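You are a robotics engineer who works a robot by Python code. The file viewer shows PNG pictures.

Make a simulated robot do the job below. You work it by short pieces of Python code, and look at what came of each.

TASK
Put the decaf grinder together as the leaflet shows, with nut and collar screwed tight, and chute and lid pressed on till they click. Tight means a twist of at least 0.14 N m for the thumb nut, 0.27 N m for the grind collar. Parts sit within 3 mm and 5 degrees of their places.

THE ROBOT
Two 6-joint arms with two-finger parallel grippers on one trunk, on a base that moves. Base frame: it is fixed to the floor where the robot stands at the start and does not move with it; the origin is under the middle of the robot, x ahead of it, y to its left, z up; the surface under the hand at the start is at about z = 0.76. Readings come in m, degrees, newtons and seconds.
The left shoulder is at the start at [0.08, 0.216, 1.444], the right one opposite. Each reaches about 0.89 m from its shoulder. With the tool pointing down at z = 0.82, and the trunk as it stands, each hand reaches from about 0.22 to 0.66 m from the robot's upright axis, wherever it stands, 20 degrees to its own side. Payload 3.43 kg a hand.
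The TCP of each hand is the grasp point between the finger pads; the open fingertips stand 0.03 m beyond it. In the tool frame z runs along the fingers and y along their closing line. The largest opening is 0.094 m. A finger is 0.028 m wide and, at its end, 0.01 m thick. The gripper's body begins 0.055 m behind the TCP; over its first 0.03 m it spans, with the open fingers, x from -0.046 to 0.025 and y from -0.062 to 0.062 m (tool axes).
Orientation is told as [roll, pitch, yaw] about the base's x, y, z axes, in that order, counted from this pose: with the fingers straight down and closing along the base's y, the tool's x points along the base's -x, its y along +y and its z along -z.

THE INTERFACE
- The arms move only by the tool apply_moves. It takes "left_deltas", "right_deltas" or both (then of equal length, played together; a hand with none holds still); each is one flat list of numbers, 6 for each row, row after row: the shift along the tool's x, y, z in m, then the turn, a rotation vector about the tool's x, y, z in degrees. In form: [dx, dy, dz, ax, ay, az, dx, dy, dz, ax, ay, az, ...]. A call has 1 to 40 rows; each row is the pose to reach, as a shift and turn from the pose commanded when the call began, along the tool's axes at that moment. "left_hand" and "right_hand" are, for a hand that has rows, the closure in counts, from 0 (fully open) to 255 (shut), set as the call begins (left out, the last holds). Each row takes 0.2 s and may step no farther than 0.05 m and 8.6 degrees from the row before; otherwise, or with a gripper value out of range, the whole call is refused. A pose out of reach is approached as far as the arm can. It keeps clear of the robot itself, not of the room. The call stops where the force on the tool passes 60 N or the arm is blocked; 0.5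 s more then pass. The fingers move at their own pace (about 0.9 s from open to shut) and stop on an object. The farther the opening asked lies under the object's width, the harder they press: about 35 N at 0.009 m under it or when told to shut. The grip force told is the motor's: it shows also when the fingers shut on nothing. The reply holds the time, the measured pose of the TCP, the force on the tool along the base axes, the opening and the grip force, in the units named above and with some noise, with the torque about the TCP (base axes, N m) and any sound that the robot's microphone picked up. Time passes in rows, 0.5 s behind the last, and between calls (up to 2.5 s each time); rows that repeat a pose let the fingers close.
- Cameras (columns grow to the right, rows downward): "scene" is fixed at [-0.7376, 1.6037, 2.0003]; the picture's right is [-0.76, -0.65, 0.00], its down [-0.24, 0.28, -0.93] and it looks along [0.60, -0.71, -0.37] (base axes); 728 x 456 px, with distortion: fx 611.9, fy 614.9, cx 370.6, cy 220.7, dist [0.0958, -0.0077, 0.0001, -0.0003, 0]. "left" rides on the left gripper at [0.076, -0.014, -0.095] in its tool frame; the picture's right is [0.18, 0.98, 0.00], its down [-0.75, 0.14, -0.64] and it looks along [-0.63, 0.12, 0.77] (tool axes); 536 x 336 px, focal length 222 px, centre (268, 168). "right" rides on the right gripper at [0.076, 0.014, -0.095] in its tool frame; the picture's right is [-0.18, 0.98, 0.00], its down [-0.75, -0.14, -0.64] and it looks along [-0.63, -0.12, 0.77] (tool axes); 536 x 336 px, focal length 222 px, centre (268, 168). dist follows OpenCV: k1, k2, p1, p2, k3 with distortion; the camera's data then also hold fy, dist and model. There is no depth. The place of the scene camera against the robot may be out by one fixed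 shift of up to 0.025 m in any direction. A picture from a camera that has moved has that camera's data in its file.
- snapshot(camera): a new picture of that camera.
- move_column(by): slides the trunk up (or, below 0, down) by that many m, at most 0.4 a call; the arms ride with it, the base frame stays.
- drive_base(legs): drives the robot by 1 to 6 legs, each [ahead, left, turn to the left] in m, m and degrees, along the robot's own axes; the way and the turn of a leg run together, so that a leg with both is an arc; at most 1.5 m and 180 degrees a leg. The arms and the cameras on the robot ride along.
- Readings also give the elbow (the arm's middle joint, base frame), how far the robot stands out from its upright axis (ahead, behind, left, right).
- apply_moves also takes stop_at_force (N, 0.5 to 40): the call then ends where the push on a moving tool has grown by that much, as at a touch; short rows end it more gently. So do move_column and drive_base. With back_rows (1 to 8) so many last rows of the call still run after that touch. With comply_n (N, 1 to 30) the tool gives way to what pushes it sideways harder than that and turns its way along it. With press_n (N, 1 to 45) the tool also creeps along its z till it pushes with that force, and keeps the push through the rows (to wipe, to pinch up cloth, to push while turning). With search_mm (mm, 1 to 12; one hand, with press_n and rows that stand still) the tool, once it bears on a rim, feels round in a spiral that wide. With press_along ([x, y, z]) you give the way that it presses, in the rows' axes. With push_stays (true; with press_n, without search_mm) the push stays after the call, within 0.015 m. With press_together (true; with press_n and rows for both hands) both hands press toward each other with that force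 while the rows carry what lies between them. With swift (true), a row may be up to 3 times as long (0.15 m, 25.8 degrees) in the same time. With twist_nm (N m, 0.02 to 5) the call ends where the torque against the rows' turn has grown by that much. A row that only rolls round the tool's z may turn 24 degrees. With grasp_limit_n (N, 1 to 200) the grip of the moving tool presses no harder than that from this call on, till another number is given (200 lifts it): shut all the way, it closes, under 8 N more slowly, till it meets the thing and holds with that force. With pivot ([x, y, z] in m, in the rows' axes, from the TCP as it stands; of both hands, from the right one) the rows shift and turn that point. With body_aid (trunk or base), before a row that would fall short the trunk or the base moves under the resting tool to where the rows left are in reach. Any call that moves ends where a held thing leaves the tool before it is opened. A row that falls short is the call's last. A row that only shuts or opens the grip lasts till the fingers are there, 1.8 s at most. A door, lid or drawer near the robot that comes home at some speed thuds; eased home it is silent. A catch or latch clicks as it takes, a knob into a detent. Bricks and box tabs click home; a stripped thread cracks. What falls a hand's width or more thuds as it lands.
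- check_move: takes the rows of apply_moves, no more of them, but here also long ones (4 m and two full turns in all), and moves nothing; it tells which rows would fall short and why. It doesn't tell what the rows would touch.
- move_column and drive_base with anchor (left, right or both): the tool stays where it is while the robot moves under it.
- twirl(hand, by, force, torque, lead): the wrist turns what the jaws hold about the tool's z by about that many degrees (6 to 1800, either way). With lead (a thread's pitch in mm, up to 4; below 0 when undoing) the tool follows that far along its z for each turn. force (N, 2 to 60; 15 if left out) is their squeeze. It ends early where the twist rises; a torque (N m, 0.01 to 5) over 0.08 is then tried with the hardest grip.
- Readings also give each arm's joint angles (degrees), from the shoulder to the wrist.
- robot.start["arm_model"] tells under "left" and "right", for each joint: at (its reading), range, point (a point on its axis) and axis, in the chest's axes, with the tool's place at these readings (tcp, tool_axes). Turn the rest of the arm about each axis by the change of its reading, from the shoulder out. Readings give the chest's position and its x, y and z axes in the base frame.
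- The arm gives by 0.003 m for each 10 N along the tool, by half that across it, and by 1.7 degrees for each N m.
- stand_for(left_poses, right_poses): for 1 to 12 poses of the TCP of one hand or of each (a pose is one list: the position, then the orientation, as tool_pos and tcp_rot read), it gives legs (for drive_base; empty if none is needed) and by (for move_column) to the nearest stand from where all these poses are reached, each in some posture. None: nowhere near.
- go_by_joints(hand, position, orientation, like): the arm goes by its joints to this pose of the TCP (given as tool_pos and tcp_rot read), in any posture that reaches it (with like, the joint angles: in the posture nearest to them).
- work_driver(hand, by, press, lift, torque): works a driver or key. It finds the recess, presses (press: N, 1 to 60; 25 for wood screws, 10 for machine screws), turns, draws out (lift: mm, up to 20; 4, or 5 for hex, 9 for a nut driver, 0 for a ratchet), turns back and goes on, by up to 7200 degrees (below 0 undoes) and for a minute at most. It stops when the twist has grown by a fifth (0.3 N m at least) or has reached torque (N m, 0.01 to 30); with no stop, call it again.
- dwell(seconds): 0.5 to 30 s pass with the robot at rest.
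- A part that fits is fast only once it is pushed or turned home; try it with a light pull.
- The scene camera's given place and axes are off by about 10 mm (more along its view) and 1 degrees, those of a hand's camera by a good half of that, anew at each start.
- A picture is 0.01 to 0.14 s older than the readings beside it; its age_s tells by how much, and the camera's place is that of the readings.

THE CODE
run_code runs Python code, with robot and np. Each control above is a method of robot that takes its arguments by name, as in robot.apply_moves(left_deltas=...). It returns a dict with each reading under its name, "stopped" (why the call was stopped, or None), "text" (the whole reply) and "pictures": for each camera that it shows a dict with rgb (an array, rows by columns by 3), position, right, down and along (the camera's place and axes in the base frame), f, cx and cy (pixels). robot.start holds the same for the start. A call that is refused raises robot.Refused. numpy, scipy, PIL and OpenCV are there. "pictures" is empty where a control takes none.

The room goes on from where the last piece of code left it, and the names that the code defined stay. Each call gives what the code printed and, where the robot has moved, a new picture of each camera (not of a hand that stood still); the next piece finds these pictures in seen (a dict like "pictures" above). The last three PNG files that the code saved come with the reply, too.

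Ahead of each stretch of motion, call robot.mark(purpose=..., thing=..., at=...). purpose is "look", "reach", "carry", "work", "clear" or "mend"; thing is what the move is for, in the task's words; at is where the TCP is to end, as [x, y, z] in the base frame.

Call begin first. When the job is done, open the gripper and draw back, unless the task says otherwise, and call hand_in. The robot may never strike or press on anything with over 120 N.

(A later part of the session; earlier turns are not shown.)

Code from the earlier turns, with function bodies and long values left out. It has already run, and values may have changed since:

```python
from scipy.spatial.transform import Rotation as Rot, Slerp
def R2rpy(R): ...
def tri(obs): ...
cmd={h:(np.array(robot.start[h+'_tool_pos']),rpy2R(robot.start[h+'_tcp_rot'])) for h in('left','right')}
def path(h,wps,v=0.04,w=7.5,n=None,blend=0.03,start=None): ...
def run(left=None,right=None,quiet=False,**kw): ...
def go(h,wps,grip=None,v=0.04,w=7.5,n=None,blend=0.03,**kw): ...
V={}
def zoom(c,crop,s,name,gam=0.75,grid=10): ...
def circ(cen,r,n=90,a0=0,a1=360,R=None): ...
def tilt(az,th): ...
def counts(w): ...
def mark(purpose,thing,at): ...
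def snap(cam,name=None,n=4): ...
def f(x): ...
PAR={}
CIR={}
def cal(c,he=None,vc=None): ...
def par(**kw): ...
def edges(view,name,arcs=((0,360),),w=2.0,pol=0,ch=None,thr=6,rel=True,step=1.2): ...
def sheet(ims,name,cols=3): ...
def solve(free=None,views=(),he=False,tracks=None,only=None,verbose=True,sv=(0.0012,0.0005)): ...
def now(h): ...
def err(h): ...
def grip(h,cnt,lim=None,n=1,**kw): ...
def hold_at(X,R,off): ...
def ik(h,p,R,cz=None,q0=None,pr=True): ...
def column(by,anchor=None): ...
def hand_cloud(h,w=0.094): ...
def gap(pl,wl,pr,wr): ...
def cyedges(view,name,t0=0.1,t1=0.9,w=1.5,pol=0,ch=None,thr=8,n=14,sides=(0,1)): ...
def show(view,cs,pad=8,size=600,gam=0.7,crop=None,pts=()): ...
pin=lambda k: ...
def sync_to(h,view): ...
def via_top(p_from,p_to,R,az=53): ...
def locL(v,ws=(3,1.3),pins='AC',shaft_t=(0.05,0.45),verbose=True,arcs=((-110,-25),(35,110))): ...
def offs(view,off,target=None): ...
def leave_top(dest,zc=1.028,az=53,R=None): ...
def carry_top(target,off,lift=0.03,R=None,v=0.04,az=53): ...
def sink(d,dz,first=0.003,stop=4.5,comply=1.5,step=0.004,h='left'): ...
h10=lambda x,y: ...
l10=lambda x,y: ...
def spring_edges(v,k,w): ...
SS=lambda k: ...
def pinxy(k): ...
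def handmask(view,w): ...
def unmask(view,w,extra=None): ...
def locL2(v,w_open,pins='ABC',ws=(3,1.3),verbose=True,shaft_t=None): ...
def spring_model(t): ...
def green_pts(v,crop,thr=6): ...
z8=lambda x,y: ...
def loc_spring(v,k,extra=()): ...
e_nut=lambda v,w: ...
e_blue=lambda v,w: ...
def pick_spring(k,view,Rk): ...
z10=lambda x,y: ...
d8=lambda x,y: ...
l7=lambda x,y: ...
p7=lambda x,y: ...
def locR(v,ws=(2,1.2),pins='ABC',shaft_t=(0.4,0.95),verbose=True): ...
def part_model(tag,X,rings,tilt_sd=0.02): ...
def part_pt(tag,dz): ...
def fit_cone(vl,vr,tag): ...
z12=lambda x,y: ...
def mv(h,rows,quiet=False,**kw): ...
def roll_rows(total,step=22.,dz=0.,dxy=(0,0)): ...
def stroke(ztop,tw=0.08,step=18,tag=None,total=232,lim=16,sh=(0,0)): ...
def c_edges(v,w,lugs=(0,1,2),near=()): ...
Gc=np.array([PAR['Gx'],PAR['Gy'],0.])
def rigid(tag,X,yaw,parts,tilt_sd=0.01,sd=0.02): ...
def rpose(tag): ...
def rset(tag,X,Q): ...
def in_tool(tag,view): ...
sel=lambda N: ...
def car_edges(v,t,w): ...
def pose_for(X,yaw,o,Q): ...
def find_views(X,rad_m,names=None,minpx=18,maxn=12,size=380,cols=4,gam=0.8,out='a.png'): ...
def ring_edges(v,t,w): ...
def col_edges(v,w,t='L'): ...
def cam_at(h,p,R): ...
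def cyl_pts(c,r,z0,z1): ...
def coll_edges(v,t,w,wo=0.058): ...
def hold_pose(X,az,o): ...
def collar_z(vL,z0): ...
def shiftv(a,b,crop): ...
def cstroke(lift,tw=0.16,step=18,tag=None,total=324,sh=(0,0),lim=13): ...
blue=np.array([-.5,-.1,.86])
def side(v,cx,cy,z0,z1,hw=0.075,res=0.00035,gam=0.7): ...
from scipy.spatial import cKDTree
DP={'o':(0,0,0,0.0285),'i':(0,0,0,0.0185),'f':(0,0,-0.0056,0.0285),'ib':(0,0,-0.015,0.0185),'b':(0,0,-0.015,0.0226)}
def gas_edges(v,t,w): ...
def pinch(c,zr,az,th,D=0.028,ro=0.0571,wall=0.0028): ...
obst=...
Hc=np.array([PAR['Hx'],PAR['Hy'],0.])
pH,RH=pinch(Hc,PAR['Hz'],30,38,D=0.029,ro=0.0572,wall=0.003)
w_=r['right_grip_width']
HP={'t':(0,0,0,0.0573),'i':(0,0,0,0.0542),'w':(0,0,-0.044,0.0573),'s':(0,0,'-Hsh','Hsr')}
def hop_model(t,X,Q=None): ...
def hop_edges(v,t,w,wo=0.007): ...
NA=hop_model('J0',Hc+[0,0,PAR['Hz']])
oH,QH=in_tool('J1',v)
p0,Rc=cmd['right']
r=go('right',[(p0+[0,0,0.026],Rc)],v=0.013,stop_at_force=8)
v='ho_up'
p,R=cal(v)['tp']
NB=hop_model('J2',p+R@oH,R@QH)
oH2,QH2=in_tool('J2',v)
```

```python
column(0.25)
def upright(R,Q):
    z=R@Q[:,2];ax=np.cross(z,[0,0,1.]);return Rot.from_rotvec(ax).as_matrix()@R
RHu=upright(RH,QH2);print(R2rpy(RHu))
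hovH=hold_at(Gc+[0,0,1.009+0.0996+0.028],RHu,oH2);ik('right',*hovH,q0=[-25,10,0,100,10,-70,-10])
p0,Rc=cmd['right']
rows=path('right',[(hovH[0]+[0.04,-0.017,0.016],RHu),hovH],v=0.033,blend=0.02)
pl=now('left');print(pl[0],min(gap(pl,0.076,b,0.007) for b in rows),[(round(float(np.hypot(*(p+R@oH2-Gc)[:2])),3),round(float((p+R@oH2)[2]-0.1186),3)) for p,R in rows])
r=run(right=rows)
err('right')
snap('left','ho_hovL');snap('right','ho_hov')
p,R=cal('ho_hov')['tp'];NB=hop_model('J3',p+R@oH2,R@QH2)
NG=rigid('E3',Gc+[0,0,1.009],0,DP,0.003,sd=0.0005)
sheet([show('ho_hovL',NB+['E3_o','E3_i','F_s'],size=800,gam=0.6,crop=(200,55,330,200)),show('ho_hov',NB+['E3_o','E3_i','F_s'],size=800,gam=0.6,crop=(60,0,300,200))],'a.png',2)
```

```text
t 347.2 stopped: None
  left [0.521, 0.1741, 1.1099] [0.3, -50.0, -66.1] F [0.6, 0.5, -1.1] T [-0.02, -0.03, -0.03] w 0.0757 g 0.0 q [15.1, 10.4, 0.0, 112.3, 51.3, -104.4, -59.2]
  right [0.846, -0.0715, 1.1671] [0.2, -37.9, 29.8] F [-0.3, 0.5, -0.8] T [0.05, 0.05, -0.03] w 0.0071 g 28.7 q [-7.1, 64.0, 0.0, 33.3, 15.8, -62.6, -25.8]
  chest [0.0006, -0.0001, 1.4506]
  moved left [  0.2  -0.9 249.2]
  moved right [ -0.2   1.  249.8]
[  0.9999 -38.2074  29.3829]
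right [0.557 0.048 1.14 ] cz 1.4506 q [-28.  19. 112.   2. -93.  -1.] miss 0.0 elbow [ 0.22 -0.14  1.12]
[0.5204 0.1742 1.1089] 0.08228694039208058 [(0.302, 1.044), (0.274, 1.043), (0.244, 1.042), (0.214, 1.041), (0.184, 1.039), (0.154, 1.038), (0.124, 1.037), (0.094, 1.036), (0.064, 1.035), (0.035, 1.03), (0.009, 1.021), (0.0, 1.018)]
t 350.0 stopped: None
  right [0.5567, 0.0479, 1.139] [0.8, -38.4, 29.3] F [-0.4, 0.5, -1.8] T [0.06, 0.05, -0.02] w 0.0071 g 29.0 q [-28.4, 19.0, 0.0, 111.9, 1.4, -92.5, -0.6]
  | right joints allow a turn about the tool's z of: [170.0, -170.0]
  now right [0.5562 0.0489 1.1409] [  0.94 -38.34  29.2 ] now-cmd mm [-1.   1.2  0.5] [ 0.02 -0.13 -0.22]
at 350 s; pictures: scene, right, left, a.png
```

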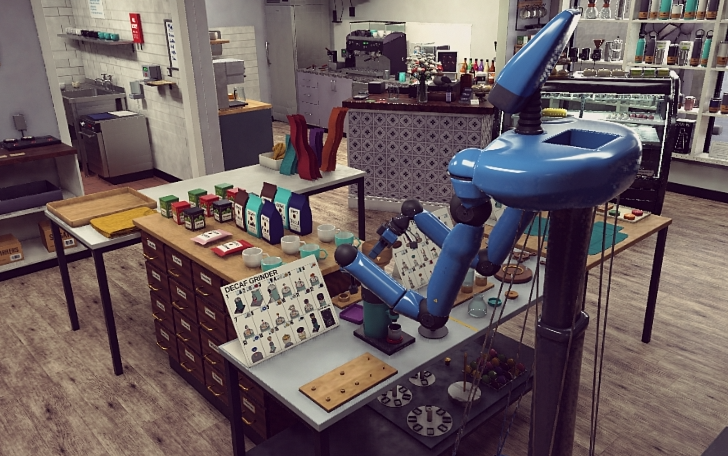

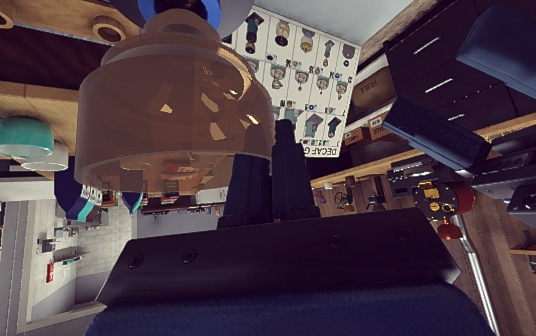

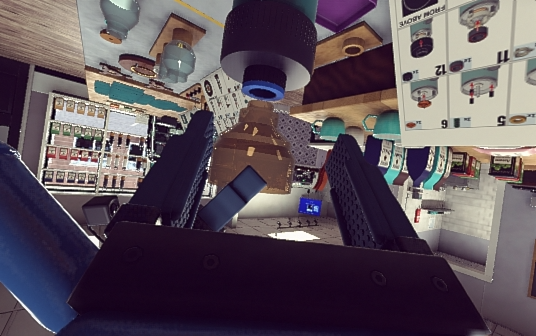

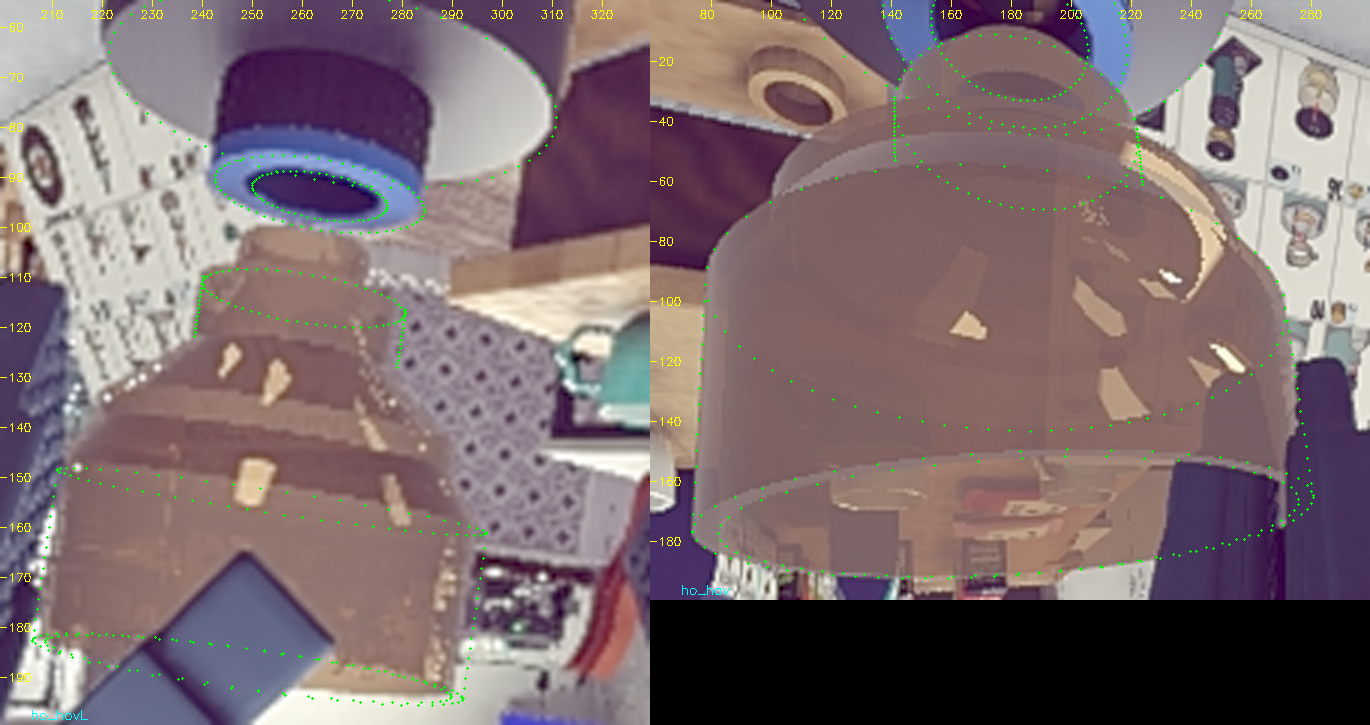

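```python
vL,vR='ho_hovL','ho_hov'
rset('E3',Gc+[0,0,1.0093],np.eye(3))
for w in(2.5,1.2):
    edges(vL,'E3_o',[(-70,70),(70,130),(-130,-70)],w,0,thr=10);edges(vL,'E3_i',[(0,360)],w,1,thr=10);edges(vL,'F_s',[(-130,-60),(40,120)],w,0,thr=10);edges(vL,'F_nb',[(-80,80)],w,0,thr=8);cyedges(vL,'cy_Fn',0.35,0.85,w,0,thr=8,n=8)
    solve('zzz',views=[vL],verbose=w<2,sv=(0.001,0.001))
for w in(3,1.3):
    edges(vR,'E3_o',[(50,125),(-115,-50)],w,-1,ch=blue,thr=6);edges(vR,'E3_i',[(40,90),(-90,-40)],w,1,ch=blue,thr=6)
    solve('zzz',views=[vR],verbose=w<2,sv=(0.0012,0.0012))
p,R=cal(vR)['tp'];rset('J3',p+R@oH2,R@QH2)
par(Hpr=0.0178,Hpl=0.014)
CIR['cy_J3p']=('J3x-J3b*0.112,J3y+J3a*0.112,J3z-0.112,Hpr,J3z-0.102,J3b,-J3a',);CIR['J3_p']=('J3x-J3b*(Hsh+Hpl),J3y+J3a*(Hsh+Hpl),J3z-Hsh-Hpl,Hpr,J3a,J3b',)
for w in(4,2.5,1.3):
    hop_edges(vR,'J3',w)
    cyedges(vL,'cy_J3w',0.1,0.8,min(w,2.5),0,thr=10,n=10,sides=(0,1));cyedges(vL,'cy_J3n',0.1,0.8,min(w,2.5),0,thr=8,n=6);cyedges(vL,'cy_J3p',0.1,0.8,min(w,2.5),0,thr=8,n=5)
    solve(['J3'+k for k in'xyzab']+['Hpr'],verbose=w<1.5)
X,Q=rpose('J3');sp=X+Q@[0,0,-0.113];print('spigot end',(sp-Gc)*1e3,'rim',(X-Gc)*1e3,'tilt deg',np.degrees([PAR['J3a'],PAR['J3b']]))
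sheet([show(vL,['cy_J3w','cy_J3n','cy_J3p','J3_p','J3_t','E3_o','E3_i','F_s'],size=900,gam=0.6,crop=(200,55,330,200)),show(vR,NB+['E3_o','E3_i','J3_p'],size=800,gam=0.6,crop=(60,0,300,200))],'a.png',2)
```

```text
rms px: 
 vc ho_hovL [-0.52  0.16  0.53  1.33  0.96  1.07]

rms px: 
 vc ho_hov [-0.07 -0.49 -0.14  3.47 -0.47 -2.84]
J3x=590.8(0.1)  J3y=7.3(0.1)  J3z=1135.2(0.1)  J3a=5.9(1.1)  J3b=-3.2(0.9)  Hpr=17.4(0.3)
rms px: ho_hov/J3_s:0.72 ho_hovL/cy_J3w:0.84 ho_hovL/cy_J3p:0.71
spigot end [   0.1188    2.0219 1022.2209] rim [  -0.2475    1.353  1135.2183] tilt deg [ 0.3391 -0.1858]
at 350 s; pictures: a.png
```

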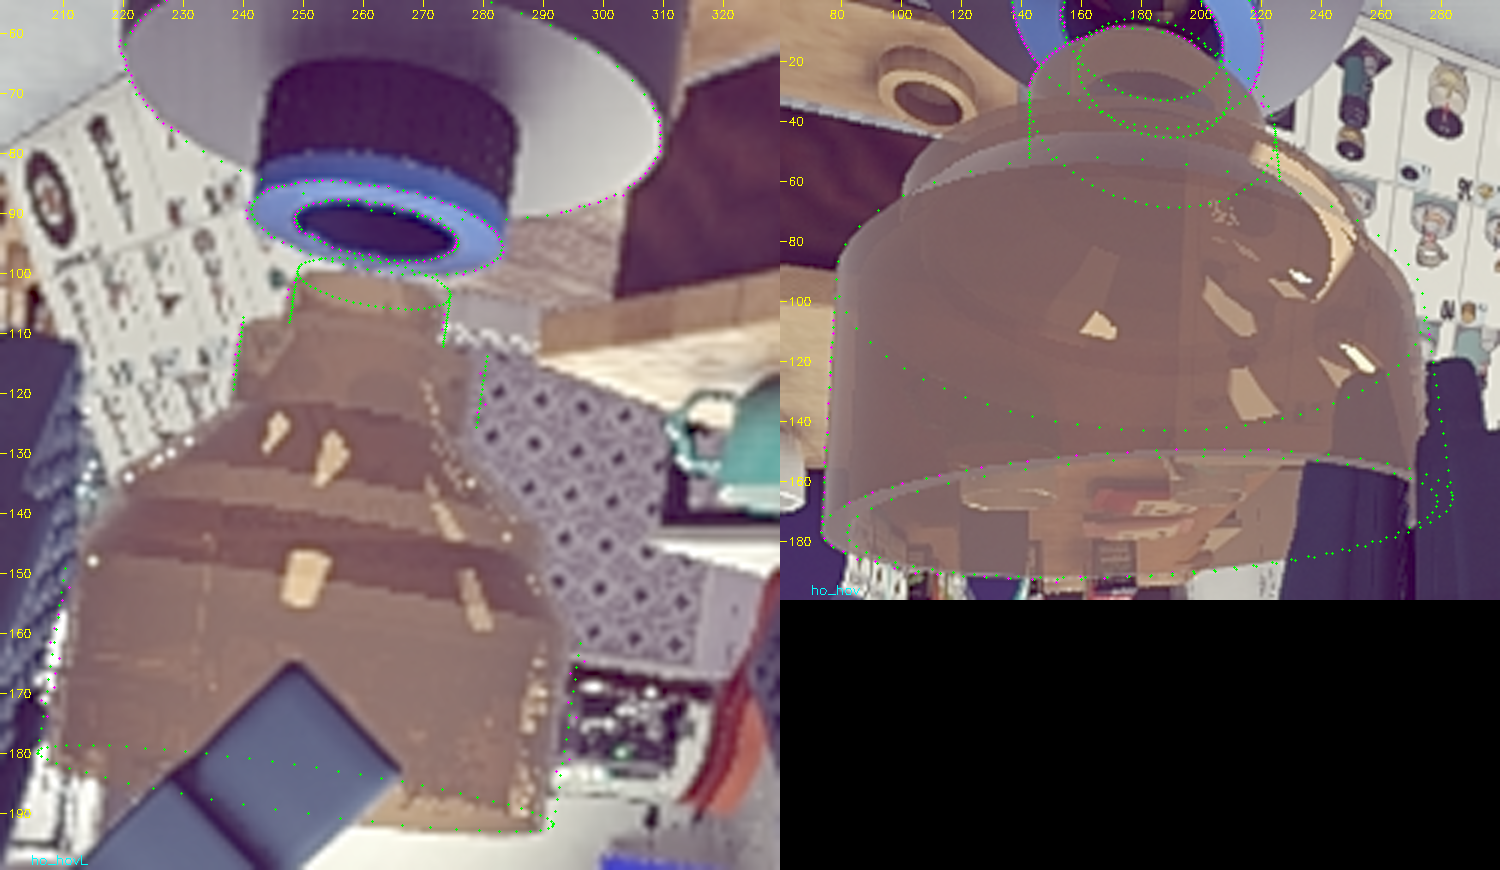

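```python
par(Hwr=(0.0565,0.001),Hsr=(0.0268,0.001),Hsh=(0.0996,0.002),Hbr=(0.048,0.002),Hbh=(0.066,0.004),Hwh=(0.044,0.003))
def ringx(t,h,r): return ('{t}x-{t}b*({h}),{t}y+{t}a*({h}),{t}z-({h}),{r},{t}a,{t}b'.format(t=t,h=h,r=r),)
CIR['J3_t']=ringx('J3','0','Hwr');CIR['J3_w']=ringx('J3','Hwh','Hwr');CIR['J3_c']=ringx('J3','Hbh','Hbr')
CIR['cy_J3w']=('J3x-J3b*0.04,J3y+J3a*0.04,J3z-0.04,Hwr,J3z,J3b,-J3a',)
PAR['J3y']-=0.0007
for w in(3,2,1.3):
    cyedges(vR,'cy_J3w',0.0,0.9,w,0,thr=8,n=20);edges(vR,'J3_t',[(0,360)],w,0,thr=4);unmask(vR,0.001)
    edges(vR,'J3_s',[(-80,80)],w,0,thr=5);edges(vR,'J3_c',[(-85,-50),(50,85)],w,0,thr=8);edges(vR,'J3_w',[(-68,-50),(50,68)],w,0,thr=8)
    cyedges(vL,'cy_J3w',0.1,0.8,min(w,2),0,thr=10,n=10);cyedges(vL,'cy_J3n',0.1,0.8,min(w,2),0,thr=8,n=6);cyedges(vL,'cy_J3p',0.1,0.8,min(w,2),0,thr=8,n=5);edges(vL,'J3_t',[(-80,-20)],min(w,2),0,thr=10)
    solve(['J3'+k for k in'xyzab']+['Hpr','Hwr','Hsr','Hsh','Hbr','Hbh','Hwh'],verbose=w<1.5,only=lambda v,n:v in(vL,vR))
X,Q=rpose('J3');sp=X+Q@[0,0,-0.113];print('spigot end',(sp-Gc)*1e3,'rim',(X-Gc)*1e3,'tilt deg',np.degrees([PAR['J3a'],PAR['J3b']]))
sheet([show(vL,['cy_J3w','cy_J3n','cy_J3p','J3_t','E3_o','E3_i'],size=900,gam=0.6,crop=(200,75,310,200)),show(vR,['cy_J3w','J3_t','J3_s','J3_c','J3_w','E3_o','E3_i'],size=1000,gam=0.6,crop=(60,0,300,200))],'a.png',2)
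```

```text
J3x=589.2(0.1)  J3y=6.1(0.1)  J3z=1135.6(0.1)  J3a=8.4(1.0)  J3b=-8.2(1.1)  Hpr=17.8(0.1)  Hwr=55.7(0.1)  Hsr=26.3(0.1)  Hsh=98.8(0.2)  Hbr=47.7(0.1)  Hbh=62.3(0.2)  Hwh=43.3(0.2)
rms px: ho_hov/J3_s:0.58 ho_hovL/cy_J3w:0.79 ho_hovL/J3_t:0.74
spigot end [  -0.9273    1.0415 1022.5945] rim [  -1.8537    0.0948 1135.5867] tilt deg [ 0.48   -0.4697]
at 350 s; pictures: a.png
```

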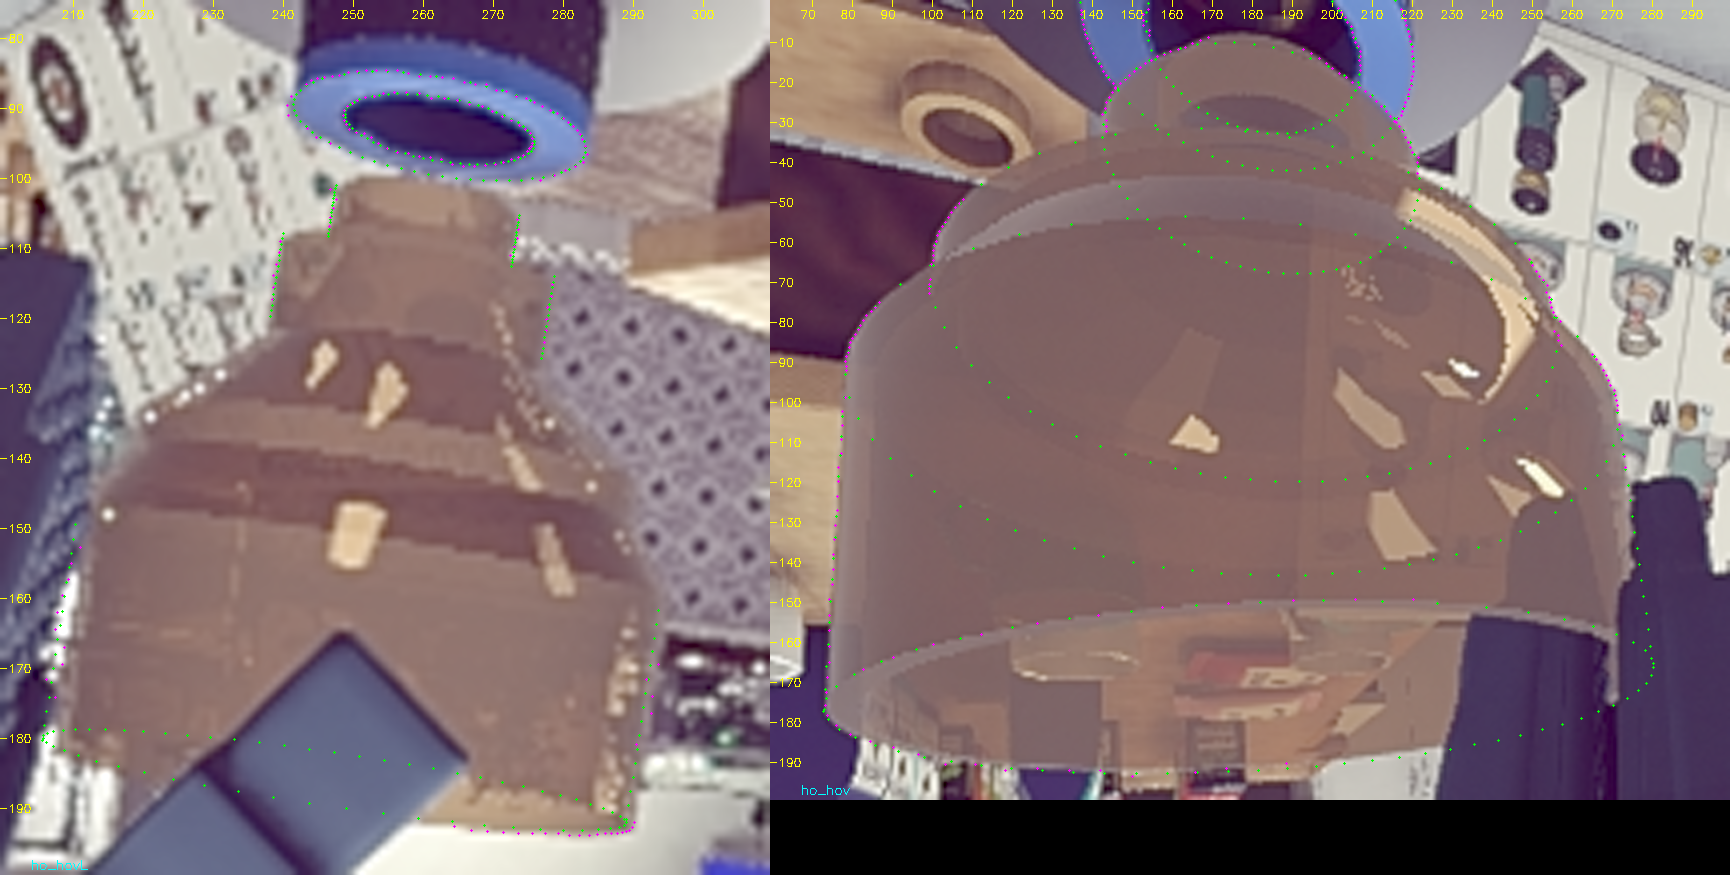

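```python
p0,Rc=cmd['right']
dR=Rot.from_rotvec([-PAR['J3a']*0.8,-PAR['J3b']*0.8,0]).as_matrix()
pv=cal(vR)['tp'][0]-sp   # TCP relative to spigot end
shift=np.r_[(Gc-sp)[:2],0]+dR@pv-pv;print(shift*1e3)
zs=[-0.002,-0.005,-0.009,-0.0125,-0.016,-0.0195,-0.023,-0.026,-0.0285,-0.0305]
rows=[(p0+shift*(0.6 if i==0 else 1)+[0,0,z],(dR if i else Rot.from_rotvec(0.6*Rot.from_matrix(dR).as_rotvec()).as_matrix())@Rc) for i,z in enumerate(zs)]
pb=now('right')[0]
r=run(right=rows,stop_at_force=4.0,comply_n=1.5);cmd['right']=now('right');print((cmd['right'][0]-pb)*1e3)
snap('left','ho_dnL');snap('right','ho_dn')
sheet([zoom(V['ho_dnL'],(200,55,330,200),6,None,0.6),zoom(V['ho_dn'],(60,0,300,200),4,None,0.6,20)],'a.png',2)
```

```text
[ 1.6844 -0.2679 -0.083 ]
t 352.5 stopped: stopped in row 10 (right hand): the force on the tool changed by as much as was asked; the commanded pose now lies on the row's line, as far along as the tool got
  right [0.5599, 0.0486, 1.1129] [0.5, -37.7, 29.5] F [-0.4, -0.9, -0.6] T [0.06, 0.04, 0.04] w 0.0071 g 28.9 q [-28.4, 17.2, 0.0, 109.2, 1.2, -88.6, -0.9]
  | right joints allow a turn about the tool's z of: [170.0, -170.0] | stopped in row 10 (right hand): the force on the tool changed by as much as was asked; the commanded pose now lies on the row's line, as far along as the tool got
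[  2.2804  -0.1463 -28.4543]
at 353 s; pictures: scene, right, a.png
```

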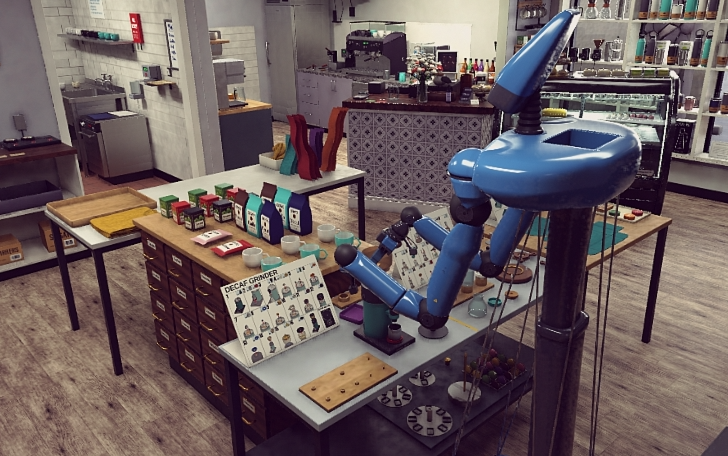

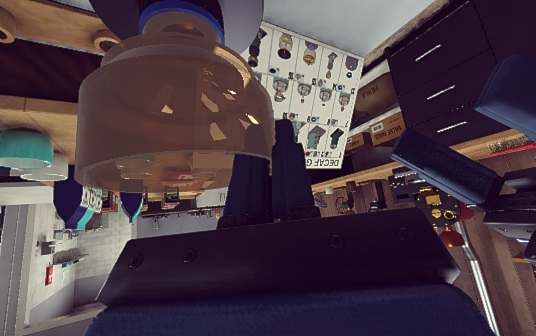

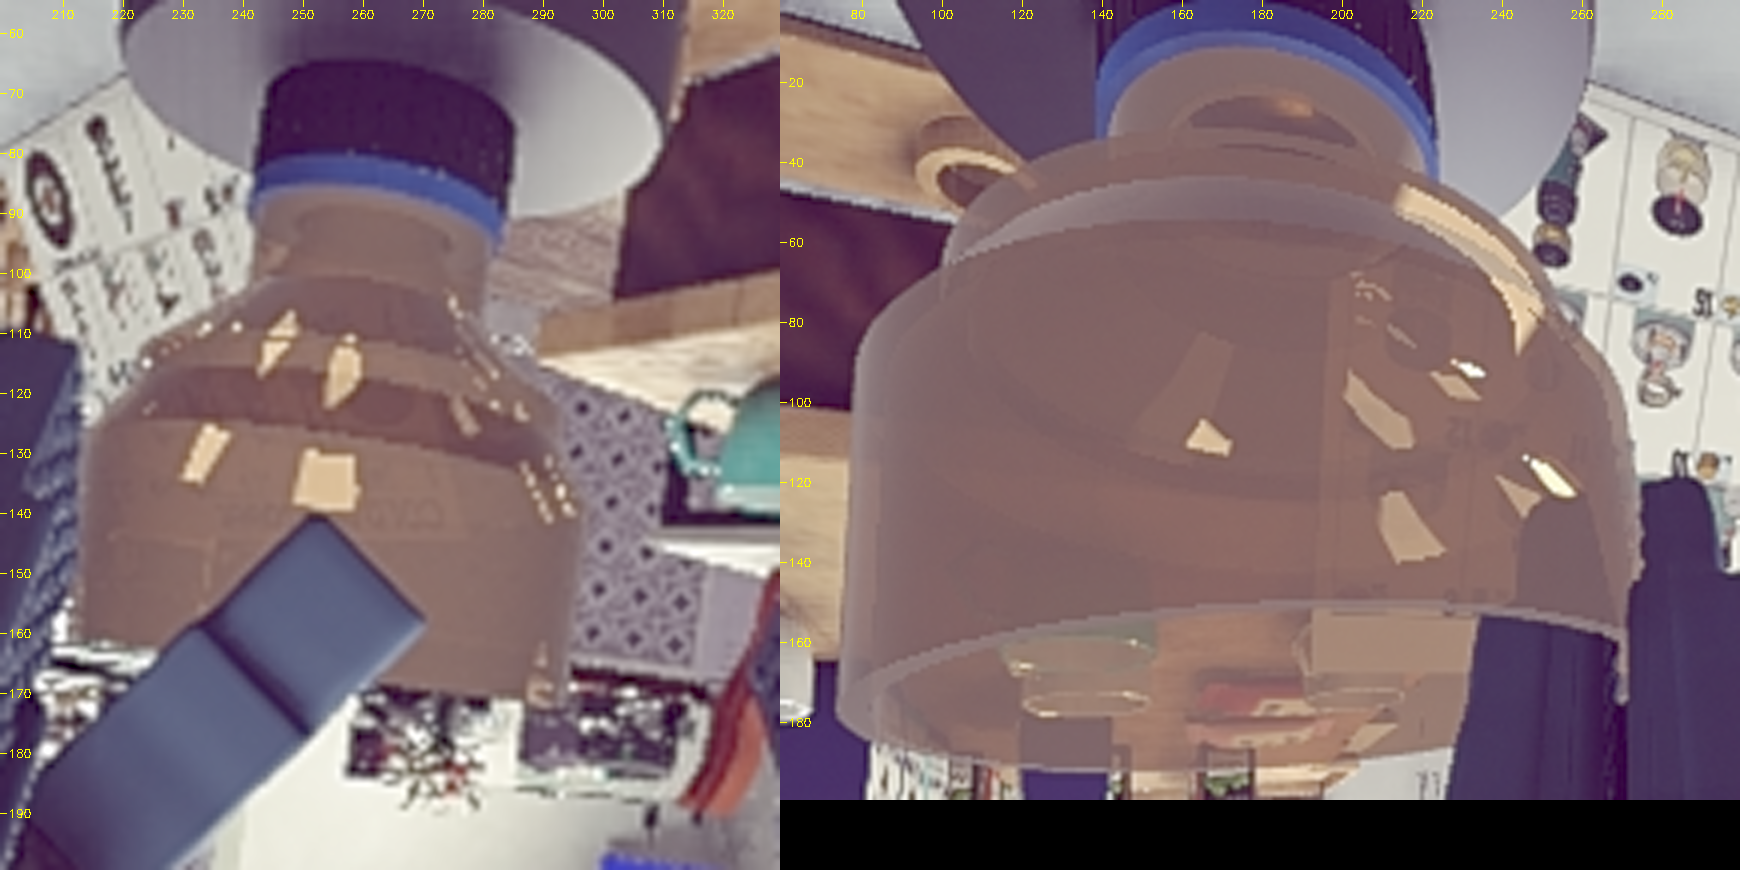

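```python
X,ee=tri([(cal('co_held'),119,176),(cal('co_pre'),143.5,146.5),(cal('cn_h2'),98,130),(cal('cn_hov'),105,124)]);print(X,ee)
Y,ee=tri([(cal('co_held'),467,111.5),(cal('co_pre'),431.5,92.5),(cal('nt_t8'),97,20)]);print(Y,ee)
par(Yx=X[0],Yy=X[1],Yz=X[2],Ypr=0.005,Yo=0.04,Yi=0.032,Yrz=0.765,Ydr=0.02,Ydz=0.768)
CIR['Y_t']=('Yx,Yy,Yz,Ypr',);CIR['Y_o']=('Yx,Yy,Yrz,Yo',);CIR['Y_i']=('Yx,Yy,Yrz,Yi',);CIR['Y_b']=('Yx,Yy,zT,Yo',);CIR['Y_d']=('Yx,Yy,Ydz,Ydr',);CIR['cy_Y']=('Yx,Yy,0.778,Ypr,Yz',)
YN=['Y_t','Y_o','Y_i','Y_b','Y_d','cy_Y']
par(Ux=Y[0],Uy=Y[1],Uz=Y[2],Ukr=0.01,Udz=0.772,Uo=0.059)
CIR['U_t']=('Ux,Uy,Uz,Ukr',);CIR['U_kb']=('Ux,Uy,Udz,Ukr',);CIR['U_o']=('Ux,Uy,Udz,Uo',);CIR['cy_U']=('Ux,Uy,Udz,Ukr,Uz',)
UN=['U_t','U_kb','U_o','cy_U']
sheet([show(v,YN,size=520,pad=12) for v in('co_held','co_pre','ga_dn','tray_hov')]+[show(v,UN,size=520,pad=12,gam=0.6) for v in('co_held','co_pre','ga_held','nt_t9')],'a.png',4)
```

```text
[ 0.6967 -0.2493  0.8077] [0.002, 0.0016, 0.0011, 0.0016]
[ 0.437  -0.1459  0.7855] [0.0016, 0.001, 0.0024]
at 353 s; pictures: a.png
```

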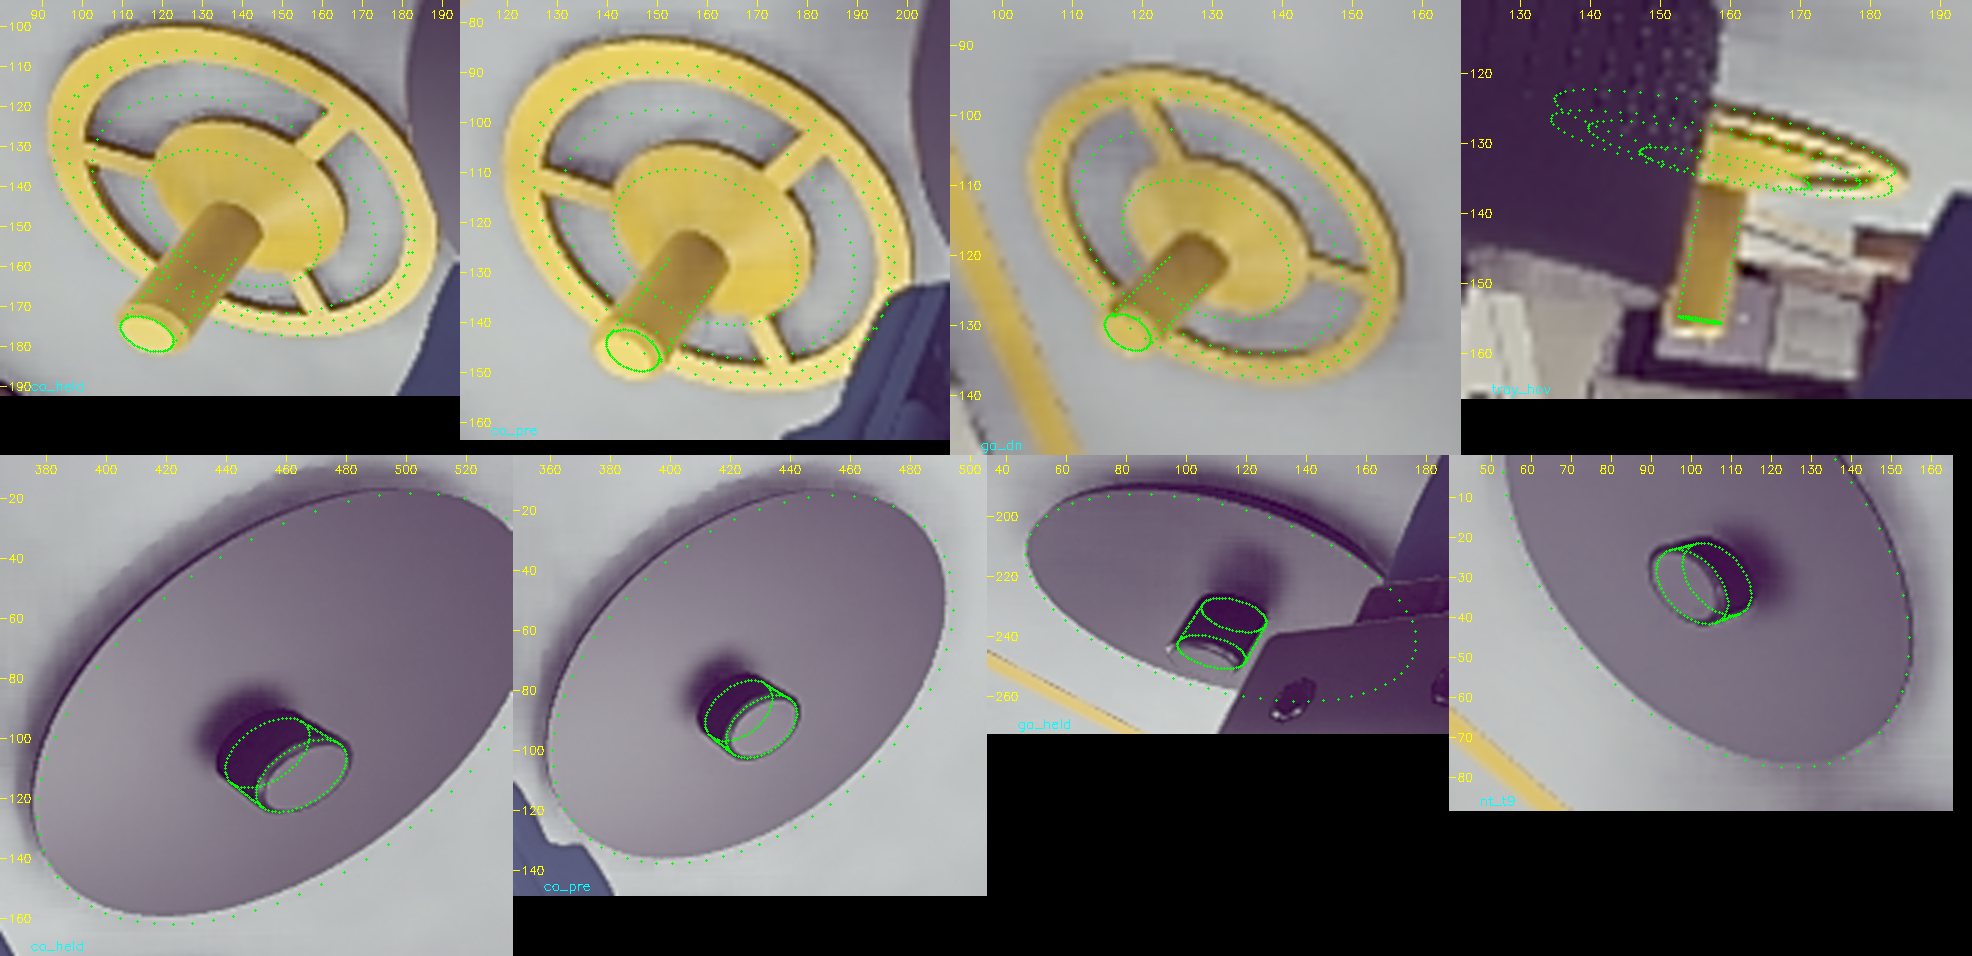

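```python
yel=np.array([.45,.35,-.82])
PAR.update(Yo=0.0428,Yi=0.035,Yrz=0.7635,Ydr=0.021,Ydz=0.764,Ypr=0.0068,Yz=0.809);par(Ytr=0.005,Ypb=0.772);CIR['Y_t']=('Yx,Yy,Yz,Ytr',);CIR['cy_Y']=('Yx,Yy,0.778,Ypr,Yz-0.003',);CIR['Y_pb']=('Yx,Yy,Ypb,Ypr',)
vsY=['co_held','co_pre','ga_dn','cn_h2','nt_t8','co_t1']
for w in(4,2.5,1.3):
    for v in vsY:
        edges(v,'Y_o',[(0,360)],w,-1,ch=yel,thr=15);edges(v,'Y_i',[(0,360)],w,1,ch=yel,thr=15);edges(v,'Y_d',[(0,360)],w,-1,ch=yel,thr=15);cyedges(v,'cy_Y',0.0,0.9,min(w,2),0,thr=10,n=8)
        edges(v,'Y_pb',[(-60,60)],min(w,2),1,thr=8)
    solve(['Yx','Yy','Yo','Yi','Yrz','Ydr','Ydz','Ypr','Ypb'],views=vsY,verbose=w<1.5)
for v in('co_held','co_pre'): edges(v,'Y_t',[(0,360)],2,-1,thr=5)
solve(['Yz','Ytr'])
PAR.update(Uo=0.0578,Ukr=0.011,Udz=0.769,Ux=0.4365);par(Utr=0.009);CIR['U_t']=('Ux,Uy,Uz,Utr',);CIR['cy_U']=('Ux,Uy,Udz,Ukr,Uz-0.002',)
vsU=['co_held','co_pre','ga_held','ga_pre','nt_t9']
for w in(4,2.5,1.3):
    for v in vsU:
        edges(v,'U_o',[(90,270)],w,1,thr=15);cyedges(v,'cy_U',0.2,0.9,min(w,2.5),1,thr=5,n=8)
        if w<2: edges(v,'U_o',[(-70,70)],w,-1,thr=8);edges(v,'U_t',[(-70,70)],2,-1,thr=5)
    unmask('ga_held',0.057);unmask('ga_pre',0.074)
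    solve(['Ux','Uy','Uo','Udz','Ukr']+(['Uz','Utr'] if w<2 else []),views=vsU,verbose=w<1.5)
sheet([show(v,YN+['Y_pb'],size=520,pad=12) for v in('co_held','co_pre','ga_dn','tray_hov')]+[show(v,UN,size=520,pad=12,gam=0.6) for v in('co_held','co_pre','ga_held','nt_t9')],'a.png',4)
find_views(np.array([PAR['Ux'],PAR['Uy'],0.77]),0.07,names=['cup_hov','tray_hov','tray_dn','cup_dn','wait2','ch_hov','ch_dn'],size=600,out='b.png',gam=0.5,cols=3)
```

```text
Yx=696.0(0.2)  Yy=-249.6(0.1)  Yo=44.9(0.1)  Yi=36.8(0.1)  Yrz=760.4(0.3)  Ydr=22.3(0.0)  Ydz=760.4(0.3)  Ypr=6.8(0.0)  Ypb=771.1(0.3)
rms px: 
Yz=809.6(0.1)  Ytr=5.1(0.1)
rms px: 
Ux=437.1(0.1)  Uy=-146.4(0.1)  Uo=58.6(0.1)  Udz=767.5(0.2)  Ukr=10.9(0.0)  Uz=787.3(0.3)  Utr=8.8(0.2)
rms px: ga_pre/D_i:0.50 ga_held/E1_i:0.63 ga_held/E1_ib:0.52 co_held/U_t:0.81 nt_t9/U_t:0.81
Traceback (most recent call last):
  File "code188", line 20, in <module>
    find_views(np.array([PAR['Ux'],PAR['Uy'],0.77]),0.07,names=['cup_hov','tray_hov','tray_dn','cup_dn','wait2','ch_hov','ch_dn'],size=600,out='b.png',gam=0.5,cols=3)
    ~~~~~~~~~~^^^^^^^^^^^^^^^^^^^^^^^^^^^^^^^^^^^^^^^^^^^^^^^^^^^^^^^^^^^^^^^^^^^^^^^^^^^^^^^^^^^^^^^^^^^^^^^^^^^^^^^^^^^^^^^^^^^^^^^^^^^^^^^^^^^^^^^^^^^^^^^^^^^^^^^^
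  File "code137", line 15, in find_views
    sheet(ims,out,cols);print([l[1] for l in L])
    ~~~~~^^^^^^^^^^^^^^
  File "code18", line 107, in sheet
    rows=[ims[i:i+cols] for i in range(0,len(ims),cols)]; W=max(sum(i.shape[1] for i in r) for r in rows); H=sum(max(i.shape[0] for i in r) for r in rows)
                                                            ~~~^^^^^^^^^^^^^^^^^^^^^^^^^^^^^^^^^^^^^^^^^^
ValueError: max() iterable argument is empty
at 353 s; pictures: a.png
```

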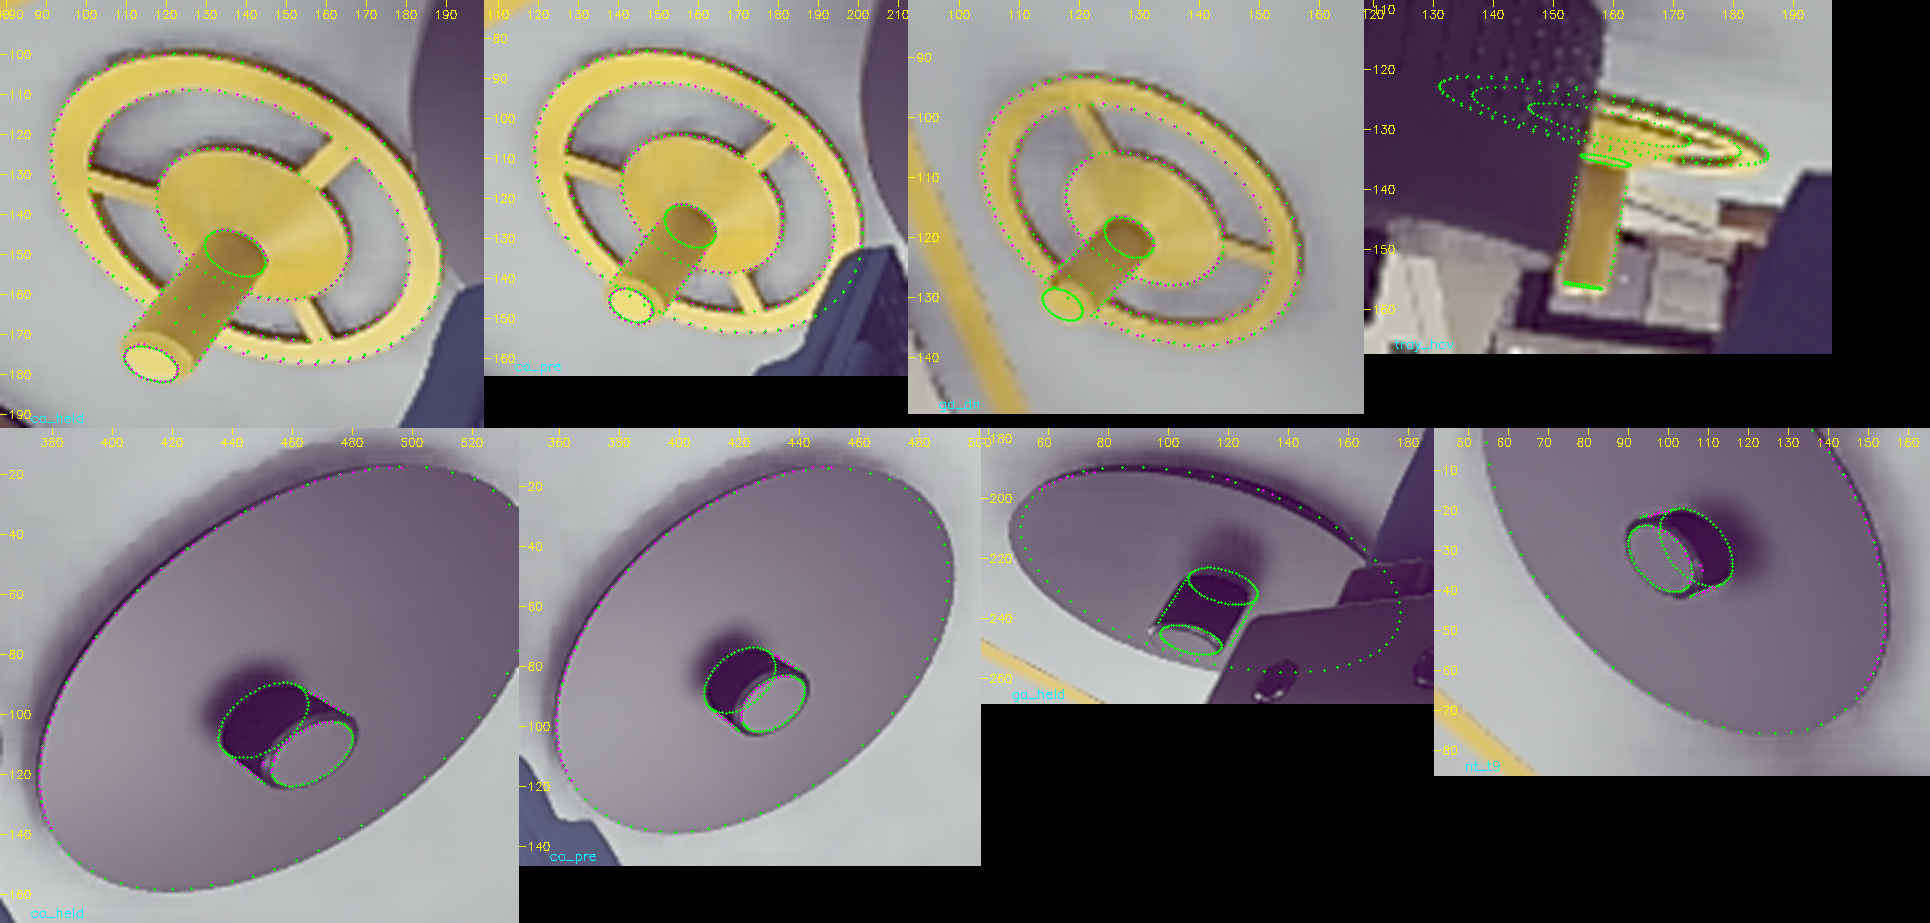

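```python
Yc=np.array([PAR['Yx'],PAR['Yy'],0.]);Uc=np.array([PAR['Ux'],PAR['Uy'],0.])
for th in(24,28,32):
    for az in(0,15):
        R=tilt(az,th);ik('right',Yc+[0,0,0.791]-R@[0,0,0.03],R,q0=[0,40,0,30,0,-40,0])
    R=tilt(25,th);ik('right',Gc+[0,0,1.15]-R@[0,0,0.03],R,q0=[-25,20,0,100,0,-90,0])
for th in(10,15,20):
    R=tilt(25,th);ik('right',Gc+[0,0,1.135]-R@[0,0,0.03],R,q0=[-25,20,0,100,0,-90,0]);ik('right',Uc+[0,0,0.775]-R@[0,0,0.03],R,q0=[-10,10,0,60,0,-60,0])
```

```text
right [ 0.684 -0.25   0.818] cz 1.4501 q [  4.  44.  12.   3. -32.  -6.] miss 1.4 elbow [ 0.36 -0.23  1.21]
right [ 0.684 -0.253  0.818] cz 1.4501 q [  6.  44.  12.  15. -34. -32.] miss 4.9 elbow [ 0.36 -0.25  1.21]
right [0.58  0.001 1.177] cz 1.4501 q [ -23.   31.  106.    1. -113.   -1.] miss 0.0 elbow [ 0.28 -0.13  1.16]
right [ 0.682 -0.25   0.817] cz 1.4501 q [  4.  36.  26.   3. -34.  -6.] miss 0.0 elbow [ 0.32 -0.23  1.18]
right [ 0.682 -0.253  0.817] cz 1.4501 q [  7.  43.  13.  20. -31. -37.] miss 0.0 elbow [ 0.35 -0.25  1.21]
right [0.578 0.    1.176] cz 1.4501 q [ -23.   28.  109.    1. -109.   -1.] miss 0.0 elbow [ 0.27 -0.14  1.15]
right [ 0.68  -0.25   0.816] cz 1.4501 q [  4.  32.  32.   4. -32.  -7.] miss 0.0 elbow [ 0.3  -0.23  1.16]
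right [ 0.681 -0.254  0.816] cz 1.4501 q [  8.  36.  25.  22. -33. -38.] miss 0.0 elbow [ 0.32 -0.25  1.18]
right [ 0.577 -0.001  1.175] cz 1.4501 q [ -23.   26.  112.    1. -106.   -1.] miss 0.0 elbow [ 0.26 -0.14  1.14]
right [0.586 0.004 1.165] cz 1.4501 q [ -23.   35.   95.    0. -115.   -2.] miss 20.0 elbow [ 0.3  -0.12  1.18]
right [ 0.432 -0.149  0.805] cz 1.4501 q [ -9.  -3.  86.   3. -73. -16.] miss 0.0 elbow [ 0.09 -0.21  1.09]
right [0.584 0.003 1.164] cz 1.4501 q [ -23.   34.   99.    1. -115.   -1.] miss 8.6 elbow [ 0.29 -0.12  1.17]
right [ 0.43  -0.15   0.804] cz 1.4501 q [ -8.  -6.  88.   5. -67. -18.] miss 0.0 elbow [ 0.08 -0.22  1.09]
right [0.582 0.002 1.163] cz 1.4501 q [ -23.   32.  102.    1. -114.   -1.] miss 0.0 elbow [ 0.28 -0.13  1.16]
right [ 0.428 -0.151  0.803] cz 1.4501 q [ -7.  -9.  89.   7. -61. -20.] miss 0.0 elbow [ 0.06 -0.22  1.09]
at 353 s; pictures: none, as the robot has not moved
```

```python
RY=tilt(0,30);pY=Yc+[0,0,0.791]-RY@[0,0,0.03]
p0,Rc=cmd['right']
obst=np.vstack([obst,cyl_pts(Gc,0.027,1.009,1.03),cyl_pts(Gc,0.048,1.04,1.055),cyl_pts(Gc,0.057,1.065,1.108),circ([Gc[0],Gc[1],1.108],0.057,90)]);TO=cKDTree(obst)
preY=pY-RY[:,2]*0.045
wp=[(p0+[0,0,0.046],Rc),(np.array([0.60,-0.07,1.165]),tilt(22,36)),(np.array([0.635,-0.18,1.10]),tilt(12,34)),(np.array([0.655,-0.24,0.95]),tilt(2,31)),(preY,RY)]
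rows=path('right',wp,v=0.038,blend=0.014)
print([round(float(TO.query(p+hand_cloud('right',0.032)@R.T)[0].min()),3) for p,R in rows])
mark('clear','hopper',p0+[0,0,0.046])
grip('right',counts(0.032),lim=200,quiet=True)
snap('left','ho_relL')
mark('reach','finger guard',pY)
r=run(right=rows)
err('right')
snap('left','ho_doneL');snap('right','gu_pre')
sheet([zoom(V['ho_doneL'],(200,55,330,200),5,None,0.6),show('gu_pre',YN+['Y_pb'],size=750,pad=20)],'a.png',2)
```

```text
[0.013, 0.018, 0.024, 0.024, 0.028, 0.018, 0.037, 0.064, 0.085, 0.091, 0.103, 0.116, 0.125, 0.131, 0.134, 0.137, 0.138]
t 357.2 stopped: None
  right [0.6586, -0.2487, 0.8556] [-0.1, -30.1, -0.3] F [-0.3, 0.8, 0.0] T [-0.06, -0.01, -0.05] w 0.0323 g 0.1 q [4.0, 22.5, 0.0, 56.4, 2.5, -48.9, -4.9]
  | right joints allow a turn about the tool's z of: [170.0, -160.0]
  now right [ 0.659  -0.248   0.8561] [ -0.01 -30.03  -0.26] now-cmd mm [0.5 1.5 0.1] [-0.01 -0.03 -0.26]
at 357 s; pictures: scene, right, a.png
```

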